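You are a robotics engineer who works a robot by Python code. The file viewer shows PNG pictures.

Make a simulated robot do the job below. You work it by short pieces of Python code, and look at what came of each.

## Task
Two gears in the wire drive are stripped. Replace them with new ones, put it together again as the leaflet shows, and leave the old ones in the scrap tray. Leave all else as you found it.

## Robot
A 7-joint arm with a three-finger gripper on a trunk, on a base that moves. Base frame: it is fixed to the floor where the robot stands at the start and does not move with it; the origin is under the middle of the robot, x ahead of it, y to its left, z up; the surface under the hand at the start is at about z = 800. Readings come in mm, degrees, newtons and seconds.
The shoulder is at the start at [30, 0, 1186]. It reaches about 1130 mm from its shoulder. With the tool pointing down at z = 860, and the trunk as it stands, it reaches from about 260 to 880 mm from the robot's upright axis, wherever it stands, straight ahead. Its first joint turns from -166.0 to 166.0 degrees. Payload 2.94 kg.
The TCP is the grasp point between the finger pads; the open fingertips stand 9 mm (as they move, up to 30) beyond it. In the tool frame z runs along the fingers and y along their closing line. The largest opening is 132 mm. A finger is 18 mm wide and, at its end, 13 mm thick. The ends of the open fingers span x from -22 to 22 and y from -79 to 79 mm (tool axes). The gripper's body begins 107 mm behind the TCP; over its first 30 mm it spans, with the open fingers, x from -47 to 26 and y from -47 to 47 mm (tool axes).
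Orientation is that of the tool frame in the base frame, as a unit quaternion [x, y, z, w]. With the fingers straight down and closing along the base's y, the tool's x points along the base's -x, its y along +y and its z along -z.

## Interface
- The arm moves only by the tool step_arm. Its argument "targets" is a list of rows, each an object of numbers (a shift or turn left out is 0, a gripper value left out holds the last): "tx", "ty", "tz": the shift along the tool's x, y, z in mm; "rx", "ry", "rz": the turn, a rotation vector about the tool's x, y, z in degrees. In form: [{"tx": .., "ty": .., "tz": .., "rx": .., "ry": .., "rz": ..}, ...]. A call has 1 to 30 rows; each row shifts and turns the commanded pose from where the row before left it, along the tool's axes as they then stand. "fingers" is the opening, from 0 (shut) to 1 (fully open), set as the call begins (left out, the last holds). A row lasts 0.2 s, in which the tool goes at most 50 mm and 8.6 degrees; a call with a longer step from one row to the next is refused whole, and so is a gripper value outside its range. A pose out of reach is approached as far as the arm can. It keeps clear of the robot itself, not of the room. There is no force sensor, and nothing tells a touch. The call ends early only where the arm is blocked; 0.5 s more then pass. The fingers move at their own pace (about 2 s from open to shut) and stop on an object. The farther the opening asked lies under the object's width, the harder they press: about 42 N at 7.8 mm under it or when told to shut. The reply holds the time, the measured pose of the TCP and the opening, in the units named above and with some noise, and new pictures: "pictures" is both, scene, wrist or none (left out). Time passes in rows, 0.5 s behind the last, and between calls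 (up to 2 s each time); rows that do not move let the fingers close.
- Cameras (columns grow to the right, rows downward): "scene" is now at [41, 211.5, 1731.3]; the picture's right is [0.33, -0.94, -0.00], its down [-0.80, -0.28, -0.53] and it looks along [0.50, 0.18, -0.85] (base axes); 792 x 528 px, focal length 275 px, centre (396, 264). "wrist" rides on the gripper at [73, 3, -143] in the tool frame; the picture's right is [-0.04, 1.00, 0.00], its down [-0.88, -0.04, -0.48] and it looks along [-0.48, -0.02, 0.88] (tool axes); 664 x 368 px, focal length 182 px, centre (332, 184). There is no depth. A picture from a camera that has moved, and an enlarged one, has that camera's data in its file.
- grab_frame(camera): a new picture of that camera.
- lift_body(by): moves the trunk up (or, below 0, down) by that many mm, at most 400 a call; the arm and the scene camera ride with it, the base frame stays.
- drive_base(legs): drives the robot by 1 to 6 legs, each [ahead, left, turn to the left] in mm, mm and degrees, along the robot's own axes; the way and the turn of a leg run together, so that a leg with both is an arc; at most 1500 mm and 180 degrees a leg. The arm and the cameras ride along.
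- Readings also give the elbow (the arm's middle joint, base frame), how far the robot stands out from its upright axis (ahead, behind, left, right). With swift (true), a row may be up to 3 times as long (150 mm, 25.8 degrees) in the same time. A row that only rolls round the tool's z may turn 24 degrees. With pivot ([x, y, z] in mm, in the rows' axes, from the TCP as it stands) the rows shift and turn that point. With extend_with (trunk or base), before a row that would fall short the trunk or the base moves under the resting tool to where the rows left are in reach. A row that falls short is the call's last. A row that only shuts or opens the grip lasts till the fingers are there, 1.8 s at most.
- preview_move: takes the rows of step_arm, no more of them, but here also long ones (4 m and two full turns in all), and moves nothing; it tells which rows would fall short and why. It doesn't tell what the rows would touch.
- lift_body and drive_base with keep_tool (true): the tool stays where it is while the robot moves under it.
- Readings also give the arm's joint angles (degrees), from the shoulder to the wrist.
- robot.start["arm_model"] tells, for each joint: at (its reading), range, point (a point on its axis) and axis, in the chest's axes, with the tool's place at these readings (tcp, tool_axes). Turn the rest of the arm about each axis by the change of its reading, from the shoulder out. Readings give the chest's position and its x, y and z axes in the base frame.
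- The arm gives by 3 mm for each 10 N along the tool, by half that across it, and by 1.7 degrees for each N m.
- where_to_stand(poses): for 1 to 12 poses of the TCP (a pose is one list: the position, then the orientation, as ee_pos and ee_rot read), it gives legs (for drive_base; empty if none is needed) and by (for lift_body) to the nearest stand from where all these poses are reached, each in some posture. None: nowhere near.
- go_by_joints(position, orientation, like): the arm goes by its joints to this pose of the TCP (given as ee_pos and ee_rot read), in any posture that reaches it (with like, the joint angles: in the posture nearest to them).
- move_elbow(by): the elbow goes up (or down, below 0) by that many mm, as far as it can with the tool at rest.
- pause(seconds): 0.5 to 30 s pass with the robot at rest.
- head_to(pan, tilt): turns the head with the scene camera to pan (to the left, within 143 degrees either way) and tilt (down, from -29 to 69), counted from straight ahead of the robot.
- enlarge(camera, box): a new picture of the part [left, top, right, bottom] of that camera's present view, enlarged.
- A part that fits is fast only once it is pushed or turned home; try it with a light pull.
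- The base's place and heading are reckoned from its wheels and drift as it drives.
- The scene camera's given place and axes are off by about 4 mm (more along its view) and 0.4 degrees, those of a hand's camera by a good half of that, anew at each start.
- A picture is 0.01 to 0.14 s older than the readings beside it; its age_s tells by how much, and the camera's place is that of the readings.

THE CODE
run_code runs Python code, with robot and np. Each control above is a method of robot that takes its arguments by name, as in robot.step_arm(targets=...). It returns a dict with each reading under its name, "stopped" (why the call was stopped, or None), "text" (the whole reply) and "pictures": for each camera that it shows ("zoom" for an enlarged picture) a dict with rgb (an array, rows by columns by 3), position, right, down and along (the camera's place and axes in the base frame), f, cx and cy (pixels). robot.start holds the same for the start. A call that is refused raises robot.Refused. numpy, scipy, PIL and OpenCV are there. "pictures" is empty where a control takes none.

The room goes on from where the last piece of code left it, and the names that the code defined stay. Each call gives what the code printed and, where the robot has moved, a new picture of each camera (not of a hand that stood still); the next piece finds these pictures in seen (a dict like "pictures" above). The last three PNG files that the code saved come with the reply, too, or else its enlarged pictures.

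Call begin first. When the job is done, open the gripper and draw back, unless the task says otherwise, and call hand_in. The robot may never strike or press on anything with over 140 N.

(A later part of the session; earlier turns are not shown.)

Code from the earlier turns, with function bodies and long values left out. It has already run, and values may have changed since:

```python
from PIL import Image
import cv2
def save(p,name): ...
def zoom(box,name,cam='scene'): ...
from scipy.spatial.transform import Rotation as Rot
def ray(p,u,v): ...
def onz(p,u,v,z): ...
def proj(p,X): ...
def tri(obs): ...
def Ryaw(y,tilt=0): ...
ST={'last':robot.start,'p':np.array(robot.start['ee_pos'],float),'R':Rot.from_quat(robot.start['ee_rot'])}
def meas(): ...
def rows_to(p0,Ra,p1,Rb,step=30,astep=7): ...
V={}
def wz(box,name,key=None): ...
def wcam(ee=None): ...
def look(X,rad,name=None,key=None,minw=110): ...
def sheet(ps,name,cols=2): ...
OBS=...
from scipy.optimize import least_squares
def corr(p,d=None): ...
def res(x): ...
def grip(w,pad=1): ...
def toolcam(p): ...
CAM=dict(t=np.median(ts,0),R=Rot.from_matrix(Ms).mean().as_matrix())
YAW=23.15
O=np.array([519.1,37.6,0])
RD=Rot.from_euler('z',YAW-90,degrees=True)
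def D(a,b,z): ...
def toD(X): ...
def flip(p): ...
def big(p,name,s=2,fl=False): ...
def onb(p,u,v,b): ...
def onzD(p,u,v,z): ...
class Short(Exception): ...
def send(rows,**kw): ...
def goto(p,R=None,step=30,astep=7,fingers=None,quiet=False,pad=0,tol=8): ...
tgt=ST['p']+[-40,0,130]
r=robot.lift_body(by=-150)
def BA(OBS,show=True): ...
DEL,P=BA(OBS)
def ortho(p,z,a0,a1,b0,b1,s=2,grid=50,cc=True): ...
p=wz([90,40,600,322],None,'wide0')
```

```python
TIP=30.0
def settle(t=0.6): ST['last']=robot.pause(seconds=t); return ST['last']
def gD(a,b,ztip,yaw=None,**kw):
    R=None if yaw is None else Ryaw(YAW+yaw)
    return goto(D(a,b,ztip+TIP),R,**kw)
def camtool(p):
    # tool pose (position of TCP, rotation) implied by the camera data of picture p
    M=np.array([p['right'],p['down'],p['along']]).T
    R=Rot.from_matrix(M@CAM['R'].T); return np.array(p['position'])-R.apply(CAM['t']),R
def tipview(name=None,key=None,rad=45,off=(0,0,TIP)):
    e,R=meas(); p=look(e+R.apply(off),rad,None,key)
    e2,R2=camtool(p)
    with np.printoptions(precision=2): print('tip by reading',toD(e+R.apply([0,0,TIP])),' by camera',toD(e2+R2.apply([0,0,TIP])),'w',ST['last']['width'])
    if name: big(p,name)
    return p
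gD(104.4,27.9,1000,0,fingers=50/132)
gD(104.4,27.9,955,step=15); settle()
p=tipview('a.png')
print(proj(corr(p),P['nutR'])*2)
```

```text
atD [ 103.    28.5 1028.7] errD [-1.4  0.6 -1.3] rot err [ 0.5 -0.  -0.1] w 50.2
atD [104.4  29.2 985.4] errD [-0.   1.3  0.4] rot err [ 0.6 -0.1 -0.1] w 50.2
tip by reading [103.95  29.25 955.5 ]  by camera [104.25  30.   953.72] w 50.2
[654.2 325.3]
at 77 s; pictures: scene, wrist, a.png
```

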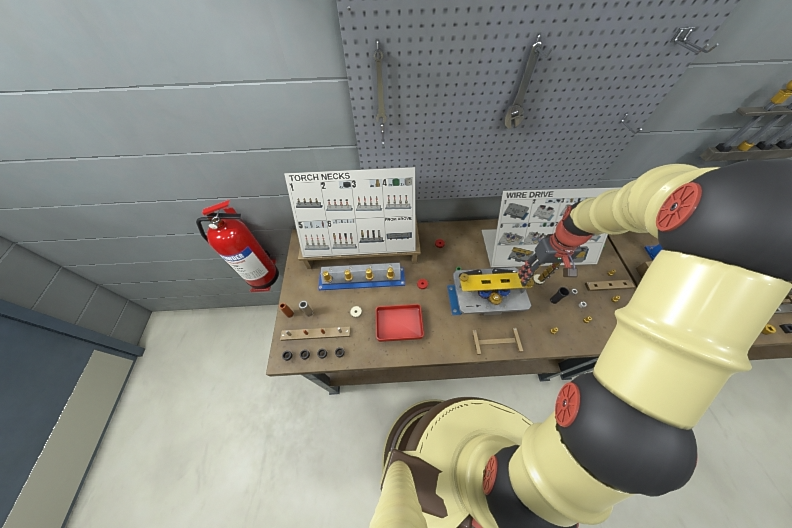

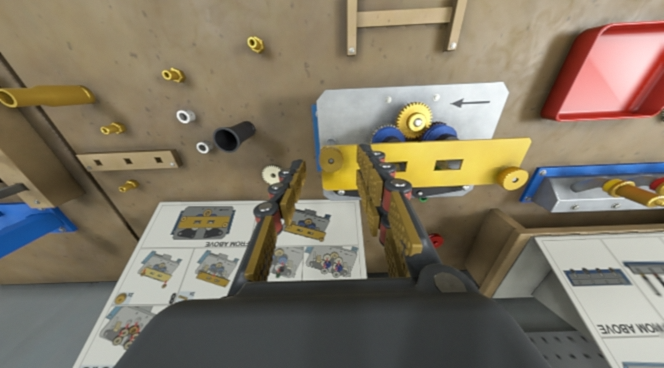

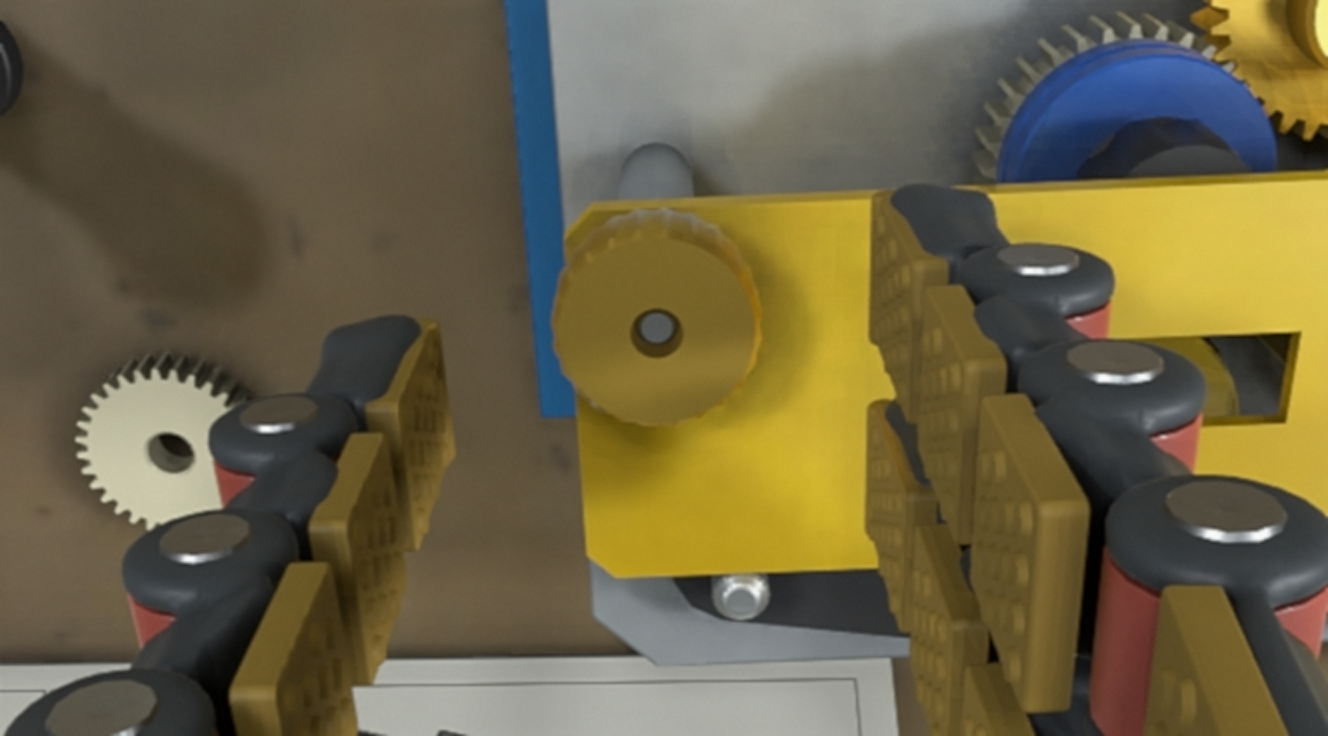

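```python
CAM['t']=np.array([72.8,3.2,-143.4])
def cpose():
    p=robot.grab_frame(camera='wrist')['pictures']['wrist']; return camtool(p)
def state(tag=''):
    e,R=cpose(); m,mR=meas()
    tip=toD(e+R.apply([0,0,TIP])); re=RD.inv().apply(np.degrees((R*ST['R'].inv()).as_rotvec()))
    cm=toD(ST['p']+ST['R'].apply([0,0,TIP]))
    with np.printoptions(precision=2): print(tag,'tip',tip,'-cmd',tip-cm,'roterr',re,'| read-cmd',toD(m+mR.apply([0,0,TIP]))-cm,'w',ST['last']['width'])
    return tip
def trim(n=2,tolp=0.25,tolr=0.12):
    tp,tR=ST['p'].copy(),ST['R']
    for i in range(n):
        e,R=cpose()
        if np.linalg.norm(e-tp)<tolp and np.degrees((R*tR.inv()).magnitude())<tolr: break
        assert np.linalg.norm(e-tp)<8
        ST['p'],ST['R']=e,R; goto(tp,tR,quiet=True,pad=1)
trim(); state('trimmed')
gD(104.4,27.9,935,step=8); state('down')
p=tipview('a.png')
```

```text
trimmed tip [105.78  27.71 955.95] -cmd [ 1.38 -0.19  0.95] roterr [-0.43  0.27 -0.15] | read-cmd [ 0.61 -1.35  0.3 ] w 50.2
atD [104.6  27.3 965.9] errD [ 0.2 -0.6  0.9] rot err [ 0.2  0.4 -0.1] w 50.2
down tip [105.59  27.92 935.79] -cmd [1.19 0.02 0.79] roterr [-0.39  0.26 -0.21] | read-cmd [ 0.09 -0.8   0.9 ] w 50.2
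tip by reading [104.49  27.1  935.9 ]  by camera [105.59  27.92 935.79] w 50.2
at 79 s; pictures: scene, wrist, a.png
```

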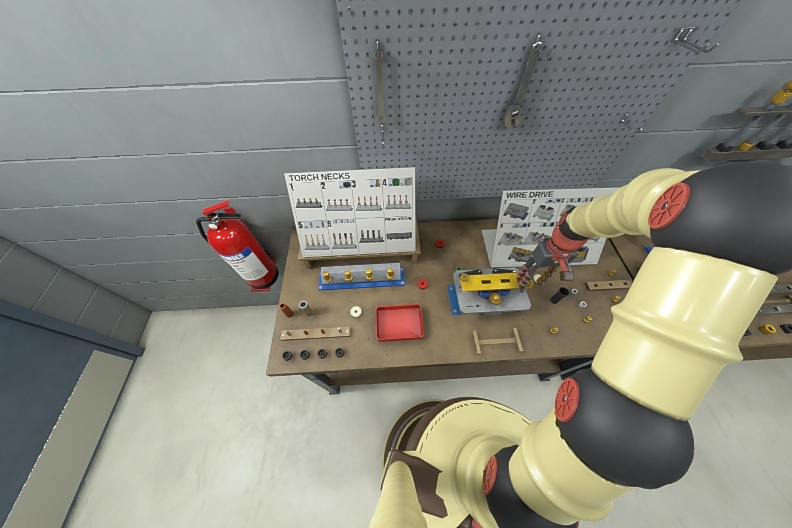

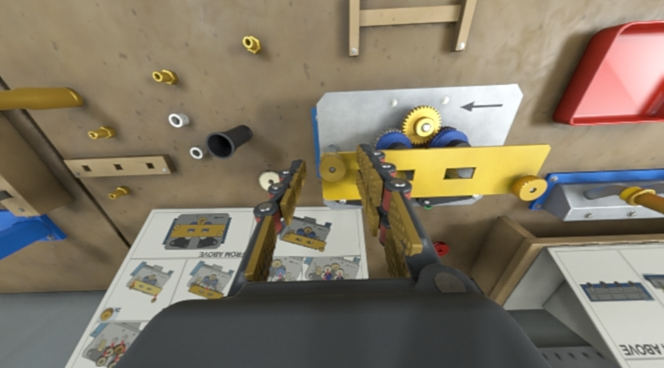

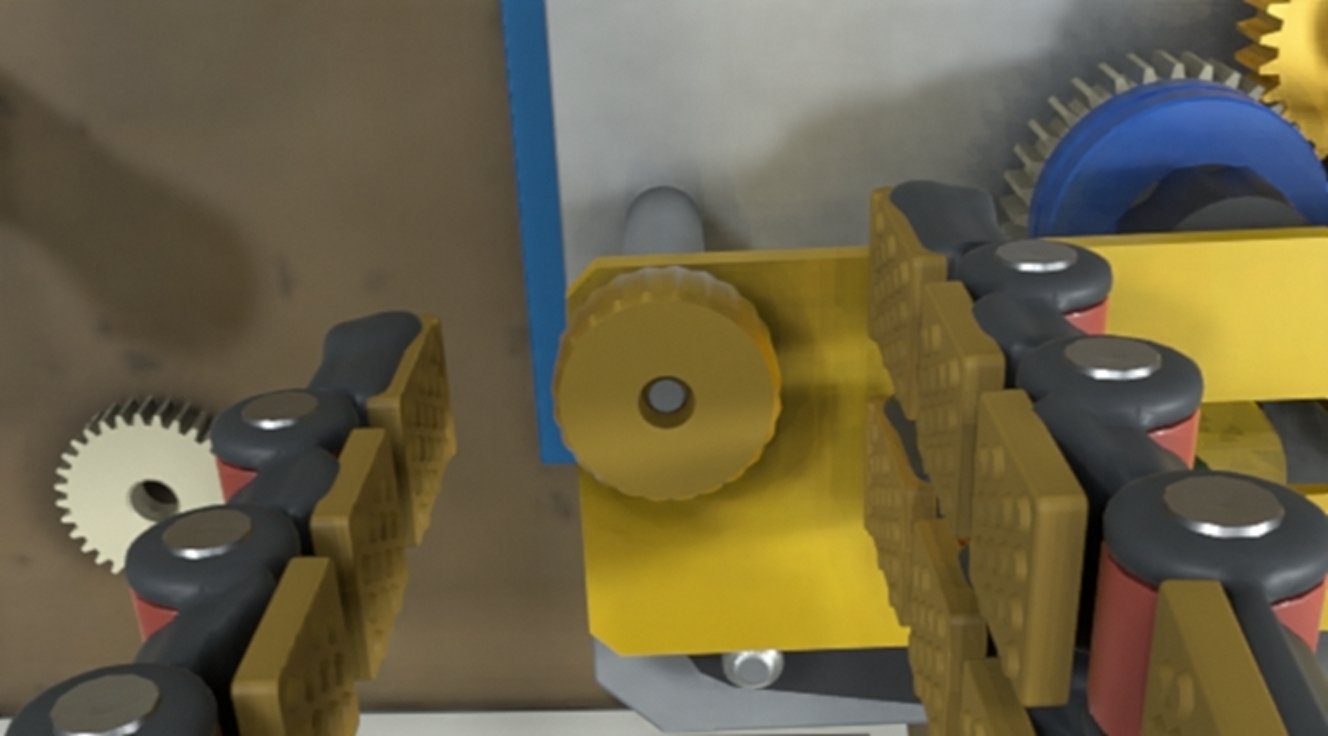

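```python
state('0'); settle(1.0); state('paused')
for i in range(4):
    goto(ST['p']+RD.apply([-0.5,0,0]),quiet=True); state(f'a-{i}')
settle(1.0); state('paused')
for i in range(3):
    goto(ST['p']+RD.apply([0.5,0,0]),quiet=True); state(f'a+{i}')
for i in range(2):
    send([dict(tx=0.0)]); state('zero')
for i in range(3):
    goto(ST['p']+RD.apply([0,0,0.5]),quiet=True); state(f'z+{i}')
print(ST['last']['text'])
```

```text
0 tip [105.59  27.92 935.79] -cmd [1.19 0.02 0.79] roterr [-0.39  0.26 -0.21] | read-cmd [ 0.09 -0.8   0.9 ] w 50.2
paused tip [105.75  28.06 935.65] -cmd [1.35 0.16 0.65] roterr [-0.26  0.36 -0.07] | read-cmd [ 1.58 -1.11 -0.2 ] w 50.2
a-0 tip [105.47  27.31 934.93] -cmd [ 1.57 -0.59 -0.07] roterr [-0.29  0.24 -0.14] | read-cmd [ 0.29 -0.57  0.6 ] w 50.2
a-1 tip [105.45  27.24 934.8 ] -cmd [ 2.05 -0.66 -0.2 ] roterr [-0.31  0.25 -0.13] | read-cmd [ 0.77 -0.71  0.4 ] w 50.2
a-2 tip [103.35  27.55 933.96] -cmd [ 0.45 -0.35 -1.04] roterr [-0.34  0.34 -0.02] | read-cmd [ 1.17 -0.67 -0.8 ] w 50.2
a-3 tip [103.27  27.68 933.46] -cmd [ 0.87 -0.22 -1.54] roterr [-0.34  0.36 -0.04] | read-cmd [ 1.62 -0.54 -1.3 ] w 50.2
paused tip [103.19  27.74 933.47] -cmd [ 0.79 -0.16 -1.53] roterr [-0.33  0.35 -0.03] | read-cmd [ 1.62 -0.54 -1.3 ] w 50.2
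a+0 tip [103.19  27.74 933.47] -cmd [ 0.29 -0.16 -1.53] roterr [-0.33  0.35 -0.03] | read-cmd [ 1.12 -0.54 -1.3 ] w 50.2
a+1 tip [105.02  26.55 934.94] -cmd [ 1.62 -1.35 -0.06] roterr [-0.43  0.23 -0.19] | read-cmd [ 0.44 -2.75 -1.2 ] w 50.2
a+2 tip [104.22  28.31 933.92] -cmd [ 0.32  0.41 -1.08] roterr [-0.29  0.31 -0.17] | read-cmd [-0.86  0.21 -0.3 ] w 50.2
zero tip [104.17  28.45 933.93] -cmd [ 0.27  0.55 -1.07] roterr [-0.28  0.31 -0.17] | read-cmd [-0.92  0.34 -0.3 ] w 50.2
zero tip [104.14  28.38 933.94] -cmd [ 0.24  0.48 -1.06] roterr [-0.28  0.31 -0.17] | read-cmd [-0.86  0.21 -0.3 ] w 50.2
z+0 tip [104.18  28.47 933.93] -cmd [ 0.28  0.57 -1.57] roterr [-0.28  0.31 -0.17] | read-cmd [-0.82  0.3  -0.8 ] w 50.2
z+1 tip [104.16  28.43 934.02] -cmd [ 0.26  0.53 -1.98] roterr [-0.29  0.31 -0.17] | read-cmd [-0.96  0.25 -1.2 ] w 50.2
z+2 tip [105.19  28.55 935.59] -cmd [ 1.29  0.65 -0.91] roterr [-0.39  0.31 -0.16] | read-cmd [ 0.44 -0.57 -1.7 ] w 50.2
clock: 86.0
ee_pos: [585.5, -47.6, 964.8]
ee_rot: [-0.201, 0.98, 0.001, -0.004]
width: 50.2
joint angles: [5.1, 26.1, 12.5, 104.1, 0.2, 37.6, -28.3]
elbow: [300.7, -24.1, 1540.2]
joints allow a turn about the tool's z of: [200.0, -140.0]
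trunk travel left (down, up): [-254.0, 286.0]
robot x, y, heading: [1.5, -0.5, 0.1]
stands out: [644.0, 270.0, 298.0, 270.0]
chest position: [5.5, 0.4, 1189.3]
chest axes: [[1.0, 0.0, -0.005], [0.0, 1.0, -0.0005], [0.005, 0.0005, 1.0]]
head pan, tilt: [19.3, 57.9]
at 86 s; pictures: scene, wrist
```

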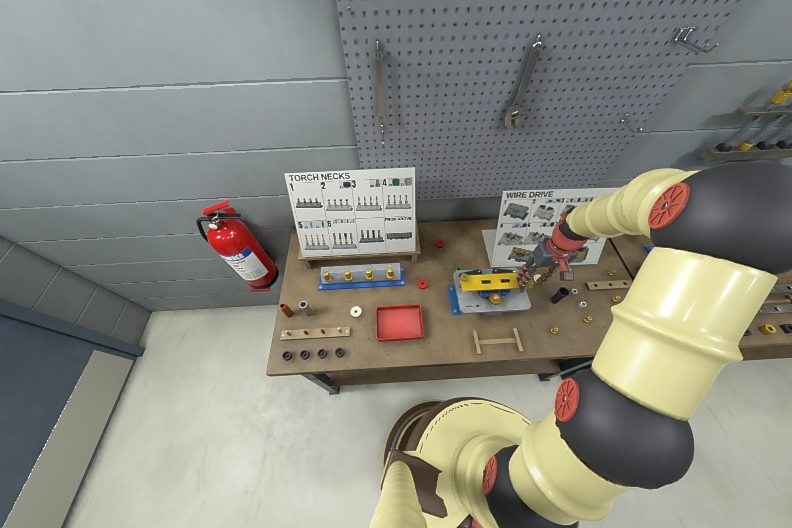

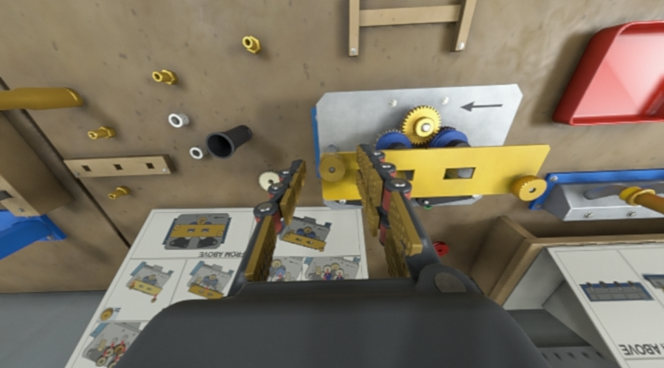

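```python
def gray(p): return cv2.cvtColor(np.asarray(p['rgb']).astype('uint8'),cv2.COLOR_RGB2GRAY).astype('float32')
def match(g,tpl,cx,cy,sr=25):
    h,w=tpl.shape[:2]; x0=max(int(cx-w/2-sr),0); y0=max(int(cy-h/2-sr),0)
    m=cv2.matchTemplate(g[y0:y0+h+2*sr,x0:x0+w+2*sr],tpl,cv2.TM_CCOEFF_NORMED)
    j,i=np.unravel_index(m.argmax(),m.shape); dx=dy=0
    if 0<i<m.shape[1]-1: dx=0.5*(m[j,i-1]-m[j,i+1])/(m[j,i-1]-2*m[j,i]+m[j,i+1])
    if 0<j<m.shape[0]-1: dy=0.5*(m[j-1,i]-m[j+1,i])/(m[j-1,i]-2*m[j,i]+m[j+1,i])
    return x0+i+dx+(w-1)/2,y0+j+dy+(h-1)/2,m.max()
box=[277,133,387,194]
p0_=wz(box,None); g0=gray(p0_); uv=proj(corr(p0_),P['nutR']); print(uv,p0_['f'])
u0,v0=int(uv[0]),int(uv[1]); tpl=g0[v0-30:v0+31,u0-30:u0+31]
def tr(tag):
    p=wz(box,None); u,v,sc=match(gray(p),tpl,u0,v0)
    X=onzD(corr(p0_),u,v,945)-onzD(corr(p0_),u0,v0,945)
    with np.printoptions(precision=2): print(tag,'visual move',-X[:2],'cam given move',RD.inv().apply(p['position']-p0_['position']),round(sc,3))
for i in range(4):
    goto(ST['p']+RD.apply([-0.5,0,0]),quiet=True); tr(f'a-{i}')
for i in range(4):
    goto(ST['p']+RD.apply([0.5,0,0]),quiet=True); tr(f'a+{i}')
for i in range(3):
    goto(ST['p']+RD.apply([0,0.5,0]),quiet=True); tr(f'b+{i}')
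for i in range(3):
    goto(ST['p']+RD.apply([0,-0.5,0]),quiet=True); tr(f'b-{i}')
for i in range(2):
    goto(ST['p']+[0,0,30],quiet=True,step=15); goto(ST['p']-[0,0,30],quiet=True,step=10); tr('updown'); settle(1); tr('  paused')
```

```text
[329.4 218. ] 1099.6
a-0 visual move [-0.36  0.21] cam given move [-0.33 -1.27  0.9 ] 0.996
a-1 visual move [-1.24  0.22] cam given move [-0.94 -2.21  0.9 ] 0.995
a-2 visual move [-1.64  0.22] cam given move [-1.27 -1.2   0.  ] 0.996
a-3 visual move [-2.43 -0.  ] cam given move [-3.39 -1.05  0.4 ] 0.994
a+0 visual move [-1.15 -0.44] cam given move [-1.96 -1.01 -0.1 ] 0.996
a+1 visual move [-1.38 -0.07] cam given move [-2.15 -0.71  0.3 ] 0.991
a+2 visual move [-0.95  0.13] cam given move [-2.39 -1.26  0.3 ] 0.99
a+3 visual move [-0.42  0.29] cam given move [-2.26 -1.21  0.2 ] 0.988
b+0 visual move [-0.47  0.3 ] cam given move [-2.35 -1.17  0.2 ] 0.991
b+1 visual move [-0.49  0.81] cam given move [-0.93 -0.15  0.3 ] 0.989
b+2 visual move [-0.6   1.33] cam given move [-0.89 -0.05  0.3 ] 0.988
b-0 visual move [-0.59  1.23] cam given move [-0.84 -0.18  0.3 ] 0.994
b-1 visual move [-0.7   0.99] cam given move [-0.58 -0.08  1.  ] 0.987
b-2 visual move [-0.77  0.63] cam given move [-0.53 -0.21  0.9 ] 0.992
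updown visual move [-0.75  0.16] cam given move [-2.26 -1.21  1.1 ] 0.992
  paused visual move [-0.9  -0.11] cam given move [-2.13 -1.16  1.  ] 0.991
updown visual move [ 0.68 -0.05] cam given move [ 0.07 -1.88  0.  ] 0.996
  paused visual move [ 0.23 -0.54] cam given move [-0.16 -1.89  0.1 ] 0.992
at 97 s; pictures: scene, wrist, 183_zoom.png, 186_zoom.png, 188_zoom.png
```

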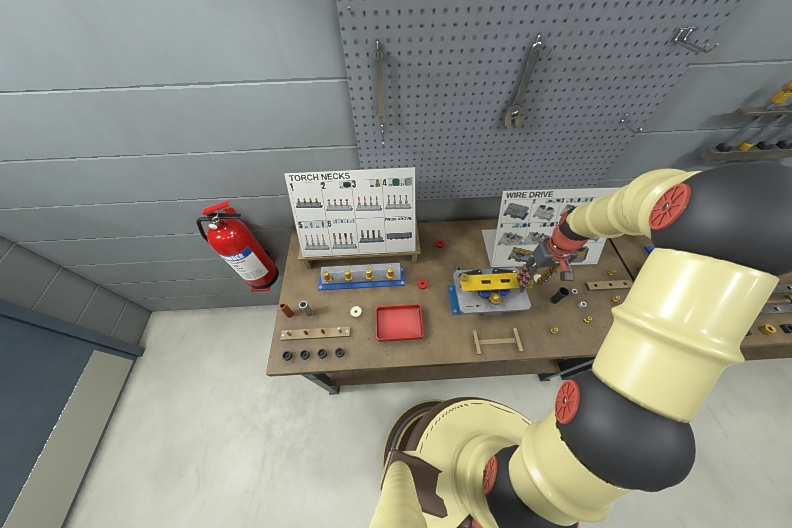

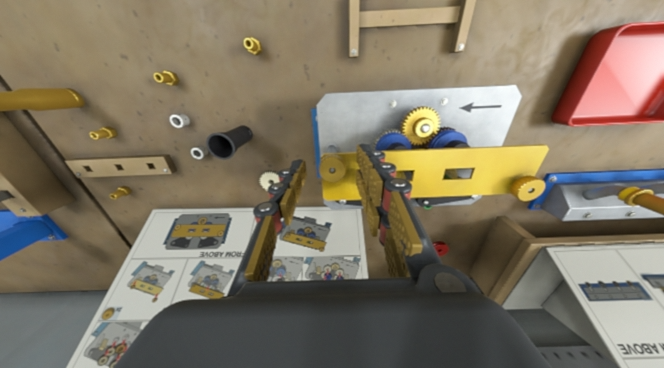

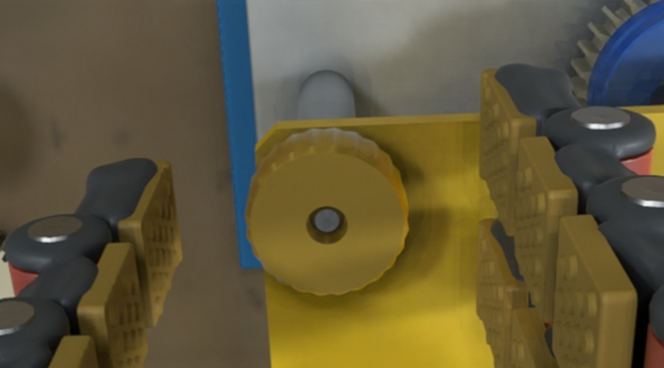

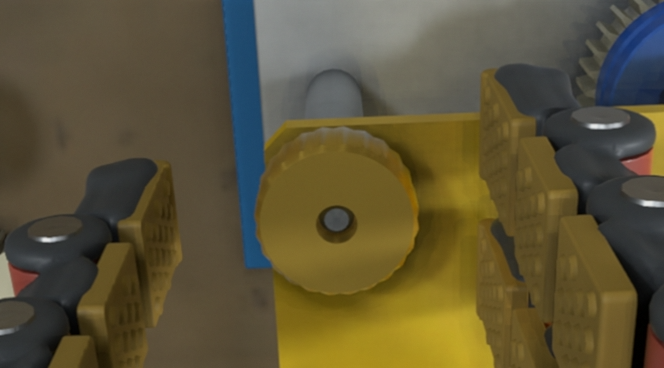

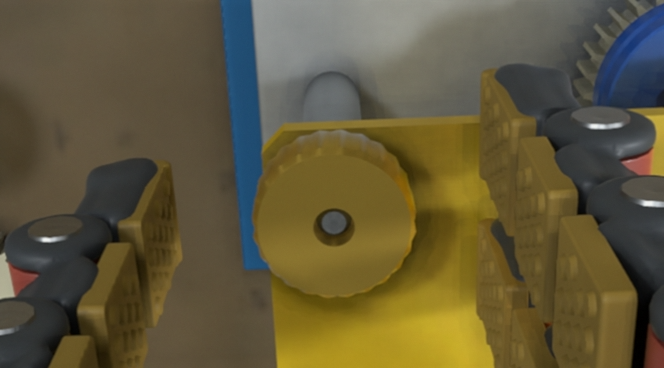

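```python
def intool(p,u,v,zt):
    o,d=ray(toolcam(p),u,v); return o+d*(zt-o[2])/d[2]
def reb(dp=(0,0,0),dr=(0,0,0)):
    # the true tip is at commanded+dp (drive frame), turned by dr: rebase and go back to the aim
    tp,tR=ST['p'].copy(),ST['R']; R=Rot.from_rotvec(np.radians(RD.apply(dr)))*tR
    ST['p']=tp+tR.apply([0,0,TIP])+RD.apply(dp)-R.apply([0,0,TIP]); ST['R']=R
    goto(tp,tR,quiet=True,pad=1)
reb((0.6,-0.3,-0.5),(-0.33,0.3,-0.13)); gD(104.4,27.9,935.5,quiet=True); settle(); state()
p=wz(box,None); u,v,sc=match(gray(p),tpl,u0,v0); print(u,v,intool(p,u,v+4,18.5))
print(grip(22)); settle(); state('gripped'); p1=wz(box,None)
gD(104.4,27.9,938.5,quiet=True); settle(); state('pull 3'); p2=wz(box,None)
sheet([p,p1,p2],'a.png')
```

```text
tip [105.21  27.92 934.66] -cmd [ 0.81  0.02 -0.84] roterr [ 0.11 -0.33 -0.13] | read-cmd [ 0.68 -0.57  0.5 ] w 50.2
325.5328567624092 219.79944255948067 [ 1.   0.2 18.5]
25.4
gripped tip [104.62  27.75 935.63] -cmd [ 0.22 -0.15  0.13] roterr [-0.07 -0.35 -0.08] | read-cmd [-0.09 -1.4   0.9 ] w 25.4
pull 3 tip [104.68  27.79 936.01] -cmd [ 0.28 -0.11 -2.49] roterr [-0.09 -0.36 -0.07] | read-cmd [-0.17 -1.3  -1.7 ] w 25.4
at 102 s; pictures: scene, wrist, a.png
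```

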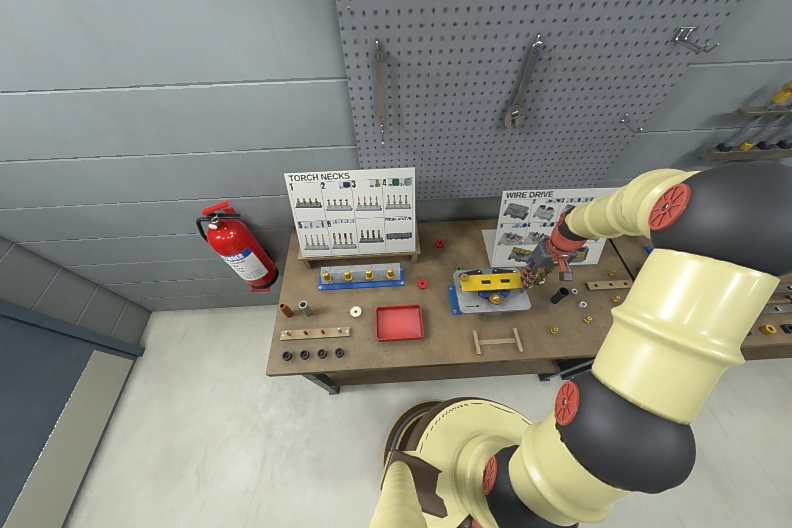

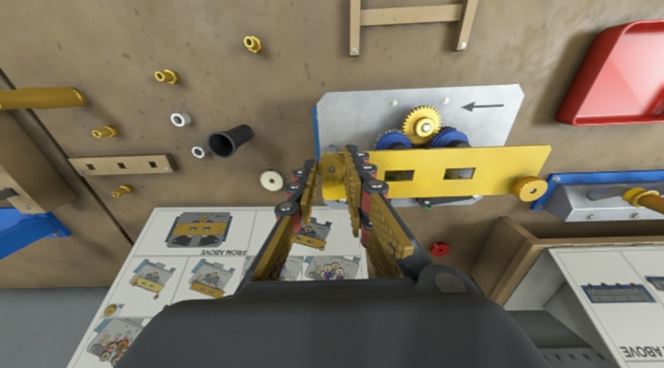

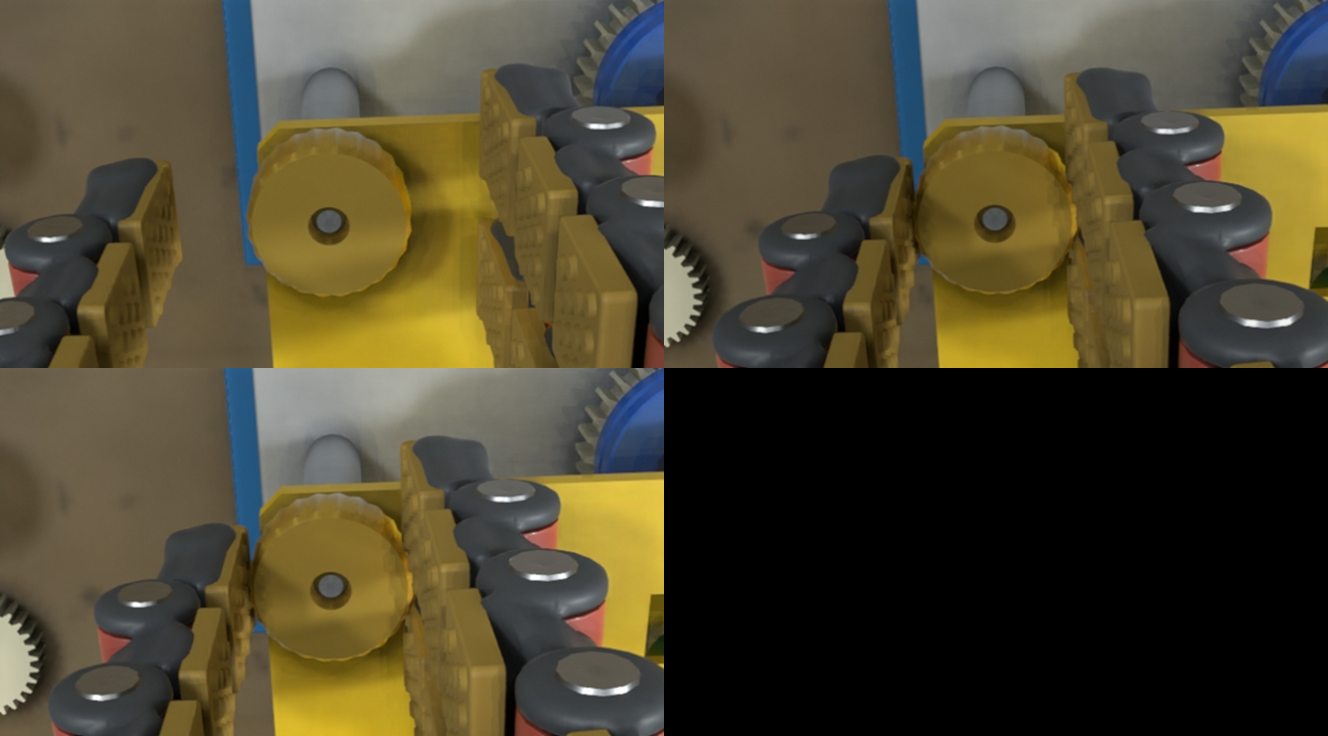

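```python
gD(104.4,27.9,936.5,quiet=True)
print(grip(18))
ps=[]
for y in [10,45,90]:
    gD(104.4,27.9,936.5+y/360*1.0,y,astep=5,quiet=True); settle(); state(f'turn {y}'); ps.append(wz(box,None))
sheet(ps,'a.png')
```

```text
25.4
turn 10 tip [104.99  27.8  935.76] -cmd [ 0.59 -0.1  -0.77] roterr [-0.15 -0.37 -0.49] | read-cmd [-0.1  -1.09 -1.13] w 25.4
turn 45 tip [104.67  28.18 935.48] -cmd [ 0.27  0.28 -1.14] roterr [ 0.01 -0.14 -0.09] | read-cmd [-0.26 -0.63 -1.12] w 25.4
turn 90 tip [105.3   30.04 937.76] -cmd [0.9  2.14 1.01] roterr [ 0.07 -0.12 -0.31] | read-cmd [-0.68 -0.09  0.45] w 25.4
at 111 s; pictures: scene, wrist, a.png
```

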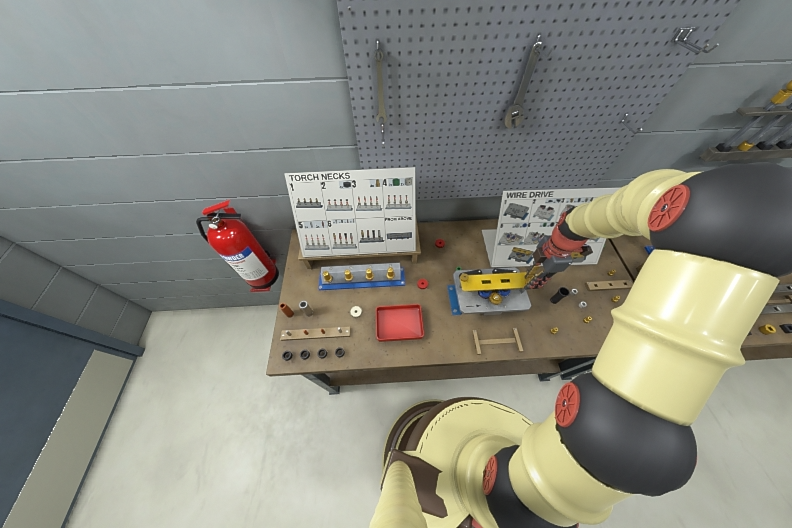

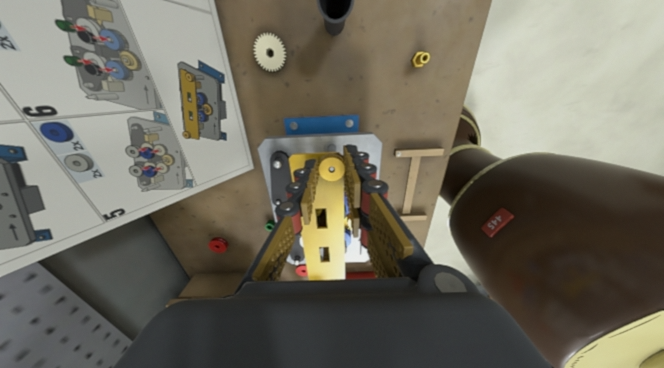

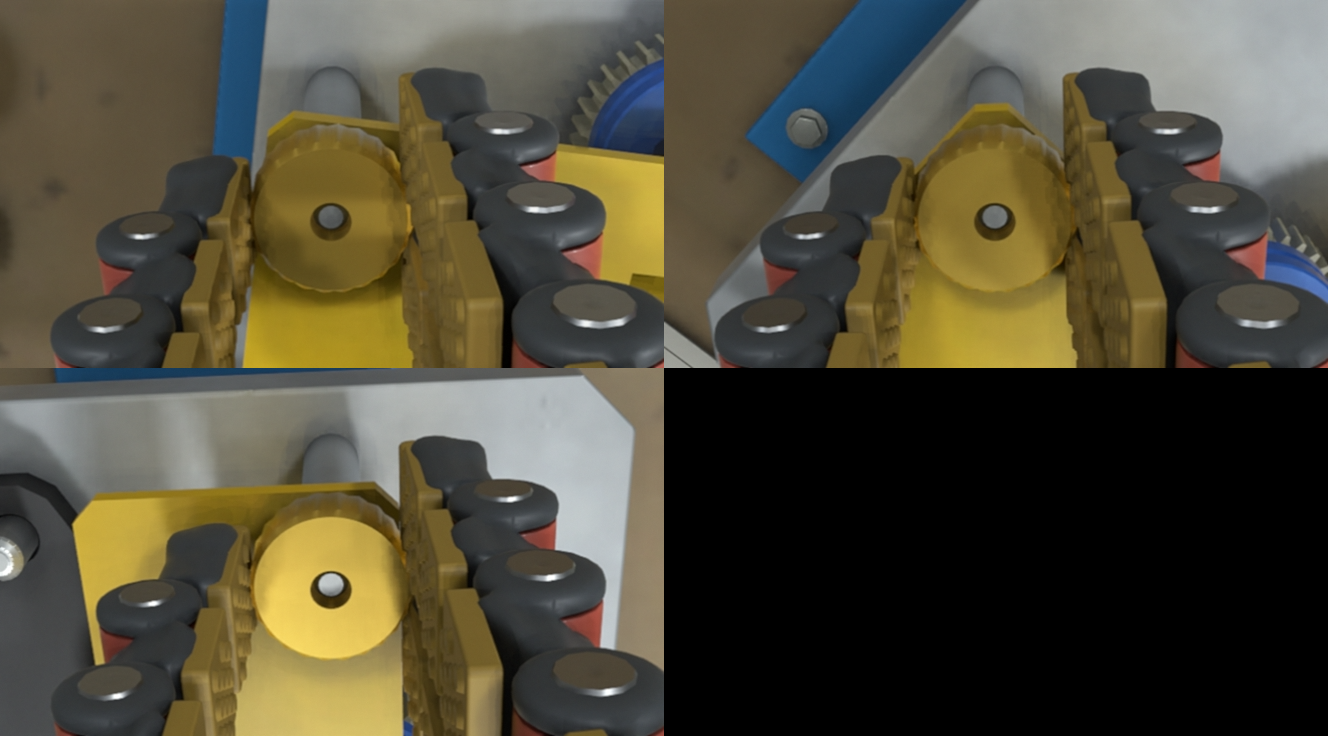

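```python
def gD(a,b,ztip,yaw=None,**kw):
    # yaw is tracked without wrap, so that long turns go the meant way
    if yaw is None: return goto(D(a,b,ztip+TIP),None,**kw)
    y0=ST.get('yaw',0); p0=ST['p'].copy(); p1=D(a,b,ztip+TIP)
    n=int(max(1,np.ceil(abs(yaw-y0)/165)))
    for i in range(1,n+1):
        y=y0+(yaw-y0)*i/n
        r=goto(p0+(p1-p0)*i/n,Ryaw(YAW+y),**kw); ST['yaw']=y
    return r
ST['yaw']=90
NR=(104.4,27.9)
gD(*NR,937,135,astep=6,quiet=True); settle(); state('135'); pa=wz(box,None)
gD(*NR,940,quiet=True); settle(); state('pull'); pb=wz(box,None)
sheet([pa,pb],'a.png'); print(ST['last']['joint angles'])
```

```text
135 tip [103.88  28.79 935.97] -cmd [-0.52  0.89 -1.03] roterr [ 0.09  0.05 -0.01] | read-cmd [-1.23 -0.15  0.3 ] w 25.4
pull tip [103.92  28.83 935.98] -cmd [-0.48  0.93 -4.02] roterr [ 0.07  0.05 -0.01] | read-cmd [-1.23 -0.15 -2.7 ] w 25.4
[5.0, 23.9, 15.5, 102.9, 0.2, 37.3, -163.4]
at 114 s; pictures: scene, wrist, a.png
```

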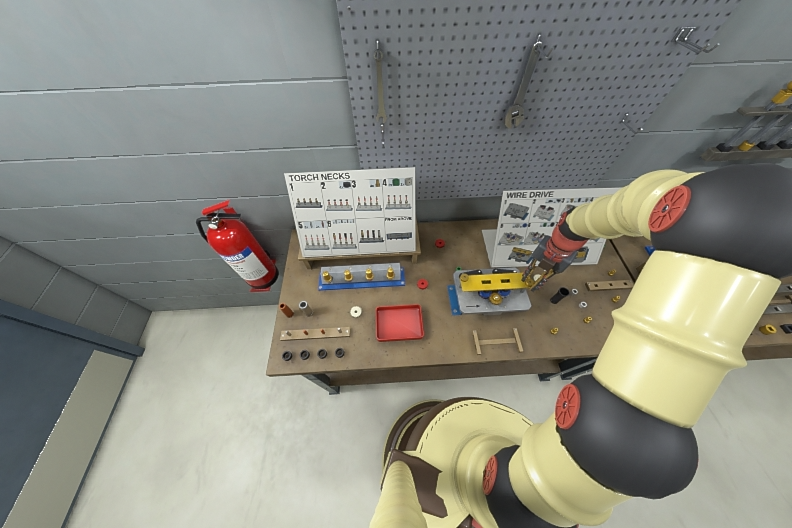

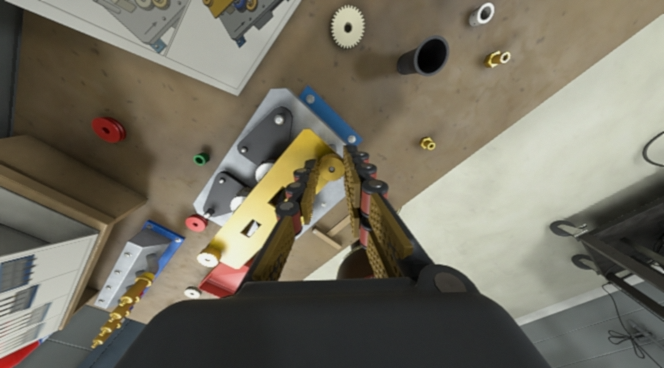

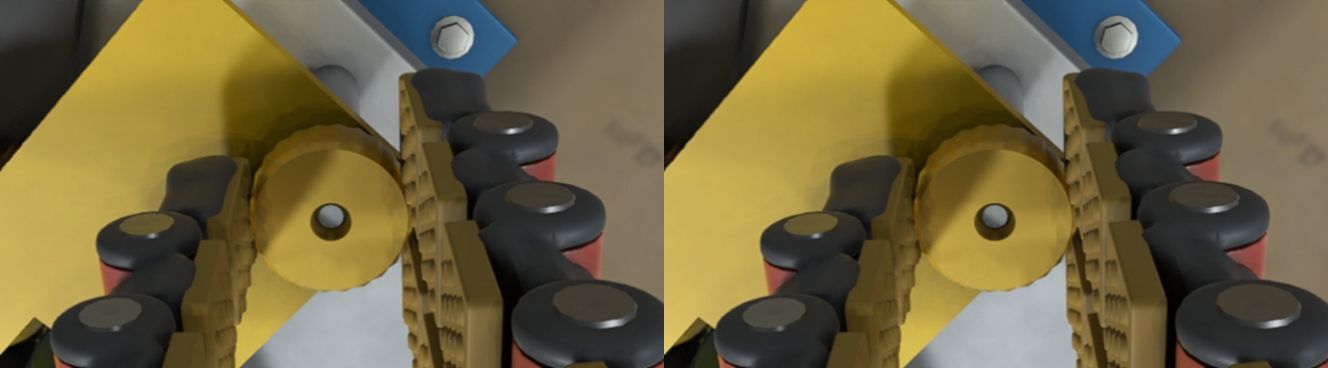

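```python
def zavg():
    e,R=cpose(); m,mR=meas(); return (e[2]+m[2])/2-TIP
def unscrew_stroke(ab,z0,rise,y0=-185,y1=135,wopen=38,wclose=18,pull=3):
    gD(*ab,z0,quiet=True); grip(wopen)
    gD(*ab,z0,y0,astep=8.5,quiet=True); settle(0.5)
    w=grip(wclose); settle(0.5); state('grip'); pa=wz(box,None)
    gD(*ab,z0+rise,y1,astep=7,quiet=True); settle(0.5); state('turned'); pb=wz(box,None)
    gD(*ab,z0+rise+pull,quiet=True); settle(0.5); state('pull'); pc=wz(box,None)
    return [pa,pb,pc]
TURN={'R':135}
ps=unscrew_stroke(NR,936.5,2.0); TURN['R']+=320
sheet(ps,'a.png')
```

```text
grip tip [103.71  27.87 936.65] -cmd [-0.69 -0.03  0.15] roterr [0.05 0.07 0.09] | read-cmd [-0.64 -1.04  0.4 ] w 25.2
turned tip [102.99  27.62 937.86] -cmd [-1.41 -0.28 -0.64] roterr [ 0.04 -0.    0.13] | read-cmd [-1.45 -0.79 -1.9 ] w 25.2
pull tip [102.99  27.64 937.91] -cmd [-1.41 -0.26 -3.59] roterr [0.03 0.03 0.11] | read-cmd [-1.49 -0.84 -4.9 ] w 25.2
at 138 s; pictures: scene, wrist, a.png
```

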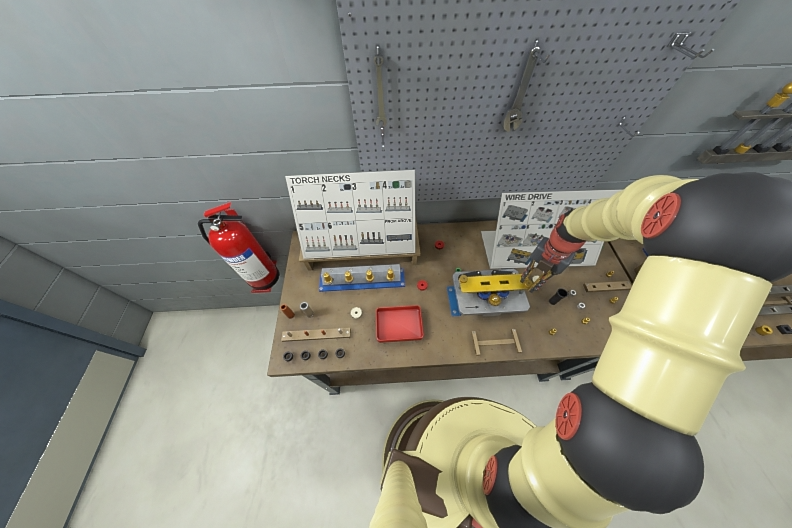

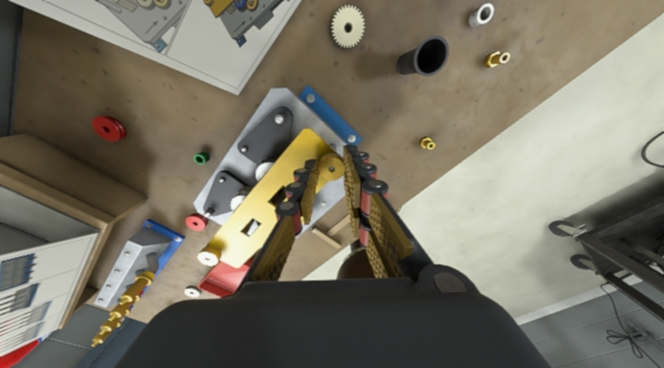

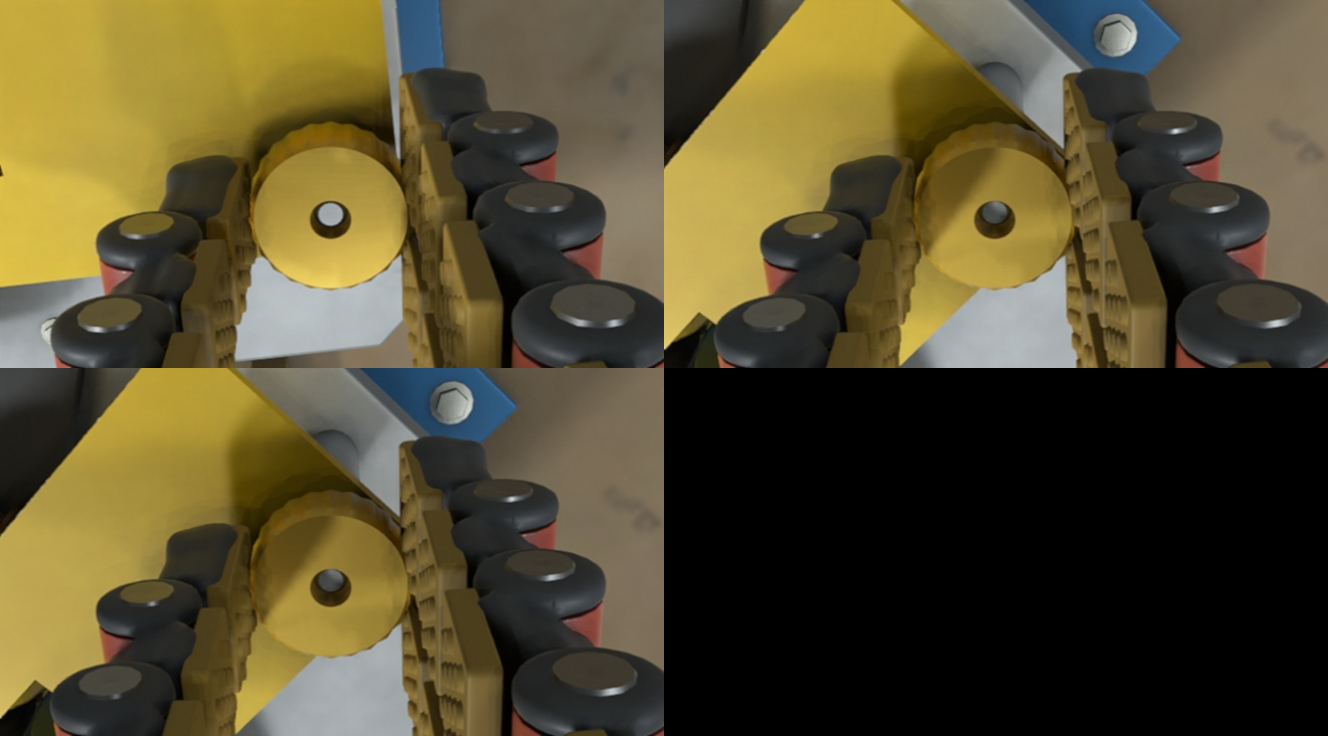

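```python
def unscrew_stroke(ab,z0,rise,y0=-185,y1=135,wopen=38,wclose=18,pull=3):
    gD(*ab,z0,quiet=True); grip(wopen)
    gD(*ab,z0,y0,astep=8.5,quiet=True); settle(0.5)
    w=grip(wclose); settle(0.5)
    gD(*ab,z0+rise,y1,astep=7,quiet=True); settle(0.5); t1=state('turned'); pb=wz(box,None)
    gD(*ab,z0+rise+pull,quiet=True); settle(0.5); t2=state('pull'); pc=wz(box,None)
    return (t2[2]-t1[2]),[pb,pc]
ps=[]
for i in range(3):
    z0=936+TURN['R']/360
    dz,q=unscrew_stroke(NR,z0,1.5); TURN['R']+=320; ps+=q; print(TURN,dz)
    if dz>0.7: break
sheet(ps,'a.png')
```

```text
turned tip [103.36  27.99 937.17] -cmd [-1.04  0.09 -1.59] roterr [-0.17  0.03  0.67] | read-cmd [-0.78  0.05 -2.36] w 25.6
pull tip [103.41  27.98 937.16] -cmd [-0.99  0.08 -4.6 ] roterr [-0.16  0.02  0.7 ] | read-cmd [-0.78  0.05 -5.36] w 25.6
{'R': 775} -0.013321370331027538
turned tip [103.51  28.22 935.74] -cmd [-0.89  0.32 -3.91] roterr [0.02 0.17 0.64] | read-cmd [-2.2  -1.11 -4.65] w 25.6
pull tip [103.89  27.6  937.59] -cmd [-0.51 -0.3  -5.06] roterr [-0.13  0.19  0.62] | read-cmd [-0.83 -0.67 -6.05] w 25.6
{'R': 1095} 1.8475789377228011
at 185 s; pictures: scene, wrist, a.png
```

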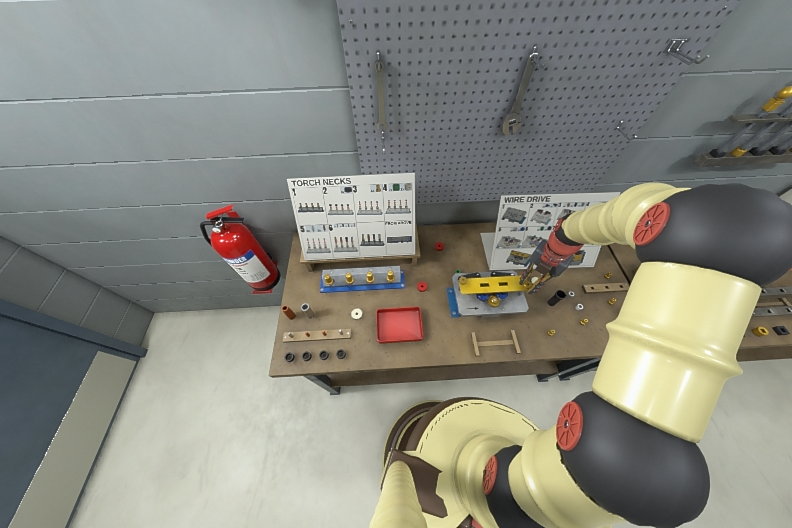

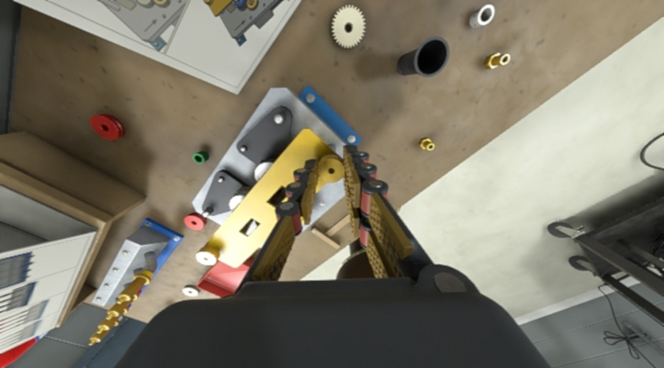

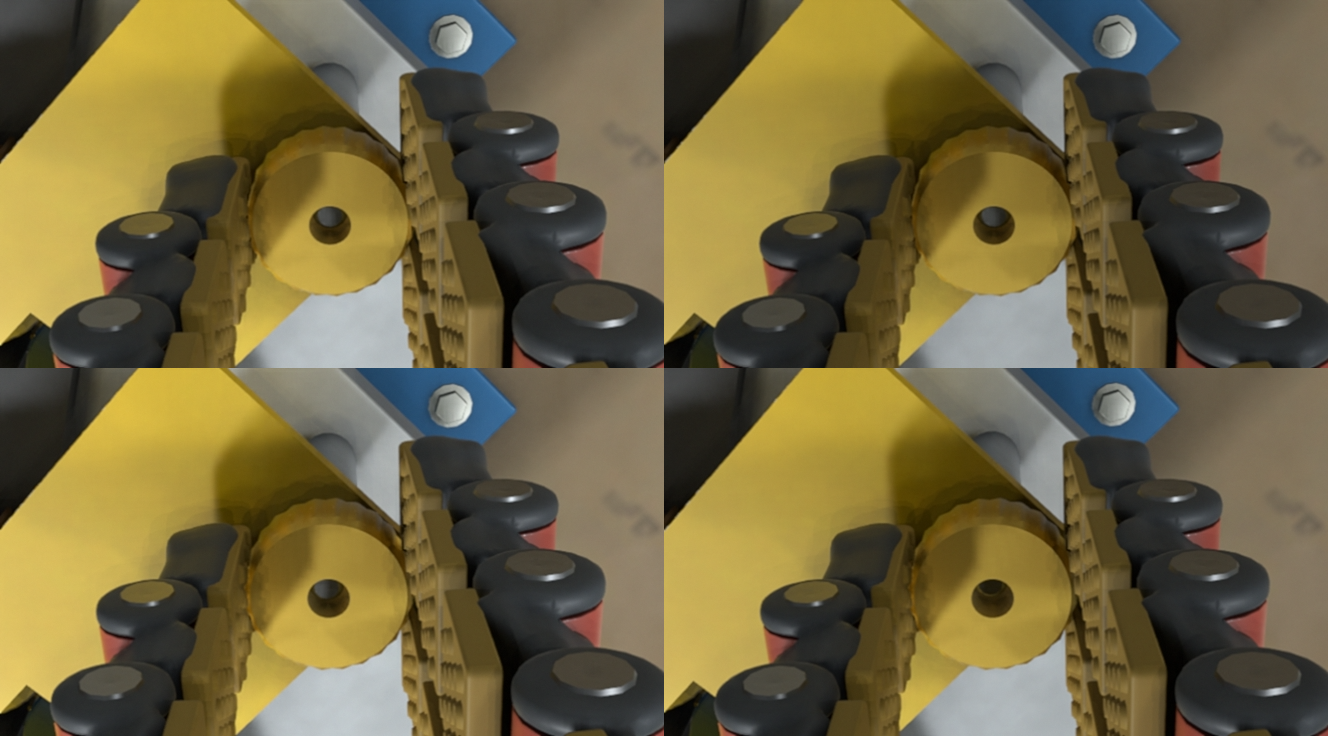

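```python
def rel(da=0,db=0,dz=0,**kw):
    kw.setdefault('quiet',True); kw.setdefault('tol',12)
    return goto(ST['p']+RD.apply([da,db,dz]),**kw)
pa=wz(box,None); rel(dz=3); settle(); state('pull more'); pb=wz(box,None)
print(match(gray(pb),gray(pa)[15:56,430:471],450,35,14))
sheet([pa,pb],'a.png')
```

```text
pull more tip [104.13  26.44 940.65] -cmd [-0.27 -1.46 -5.  ] roterr [-0.11  0.28  0.64] | read-cmd [ 0.5  -1.13 -5.95] w 25.6
(np.float64(449.09503462165594), np.float64(32.417539328336716), np.float32(0.98833853))
at 186 s; pictures: scene, wrist, a.png
```

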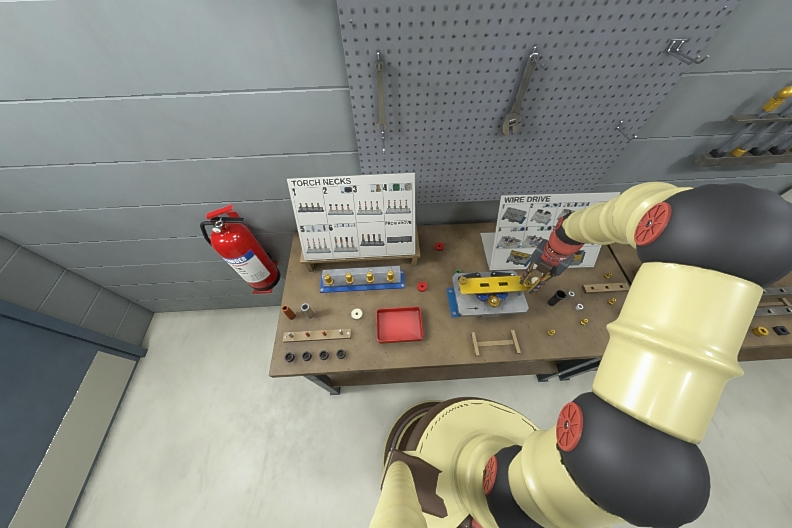

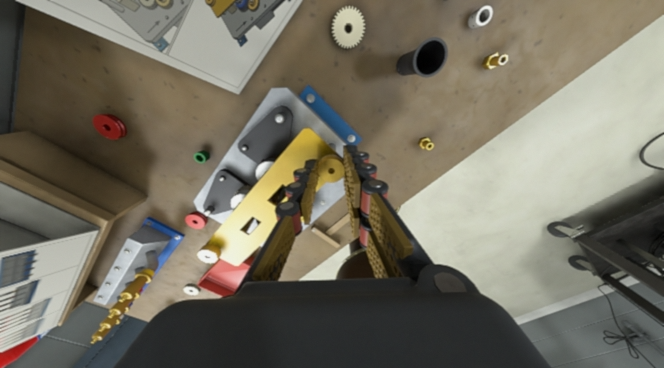

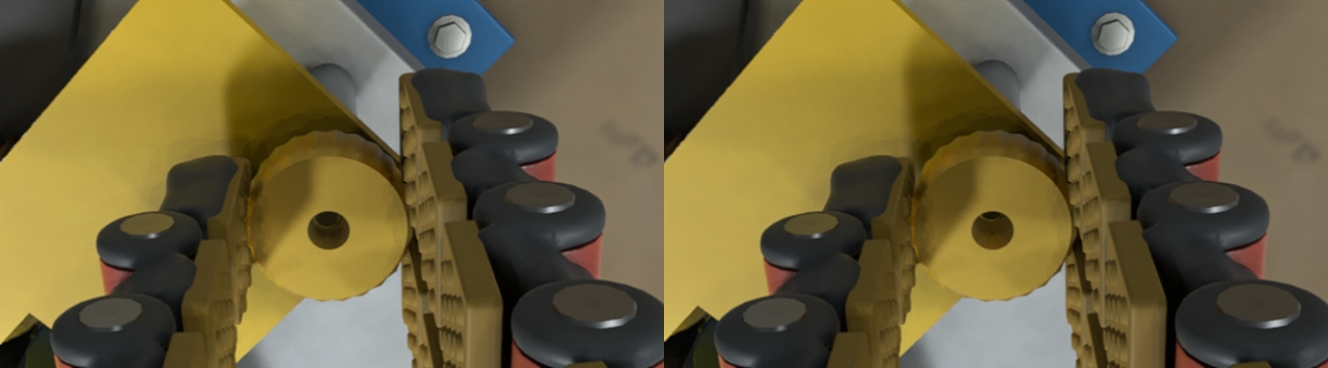

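```python
rel(dz=8,step=4); rel(dz=25,step=10); settle()
def avgpose():
    e,R=cpose(); m,mR=meas(); return 0.55*e+0.45*m,R
def rebase():
    ST['p'],ST['R']=avgpose()
rebase(); state('rebased')
gD(104.4,0,985,0,astep=8,quiet=True); settle(); state()
p=tipview('a.png',key='studR')
uv=proj(seen['scene'],meas()[0]+[0,0,-30]); 
def szoom(X,w=66,name='b.png'):
    c=robot.grab_frame(camera='scene')['pictures']['scene']; uv=proj(c,X); h=w*2/3
    q=robot.enlarge(camera='scene',box=[int(uv[0]-w),int(uv[1]-h),int(uv[0]+w),int(uv[1]+h)])['pictures']['zoom']
    if name: save(q,name)
    return q
q=szoom(meas()[0]+[0,0,-30],33)
```

```text
rebased tip [103.33  28.21 973.98] -cmd [0.46 0.4  0.62] roterr [0. 0. 0.] | read-cmd [-0.52 -0.44 -0.76] w 25.6
 tip [104.94   1.33 984.74] -cmd [ 0.54  1.33 -0.26] roterr [-0.3  -0.4   0.36] | read-cmd [ 0.52 -0.58  0.2 ] w 25.6
tip by reading [104.92  -0.58 985.2 ]  by camera [104.94   1.33 984.74] w 25.6
at 192 s; pictures: scene, wrist, a.png, b.png
```

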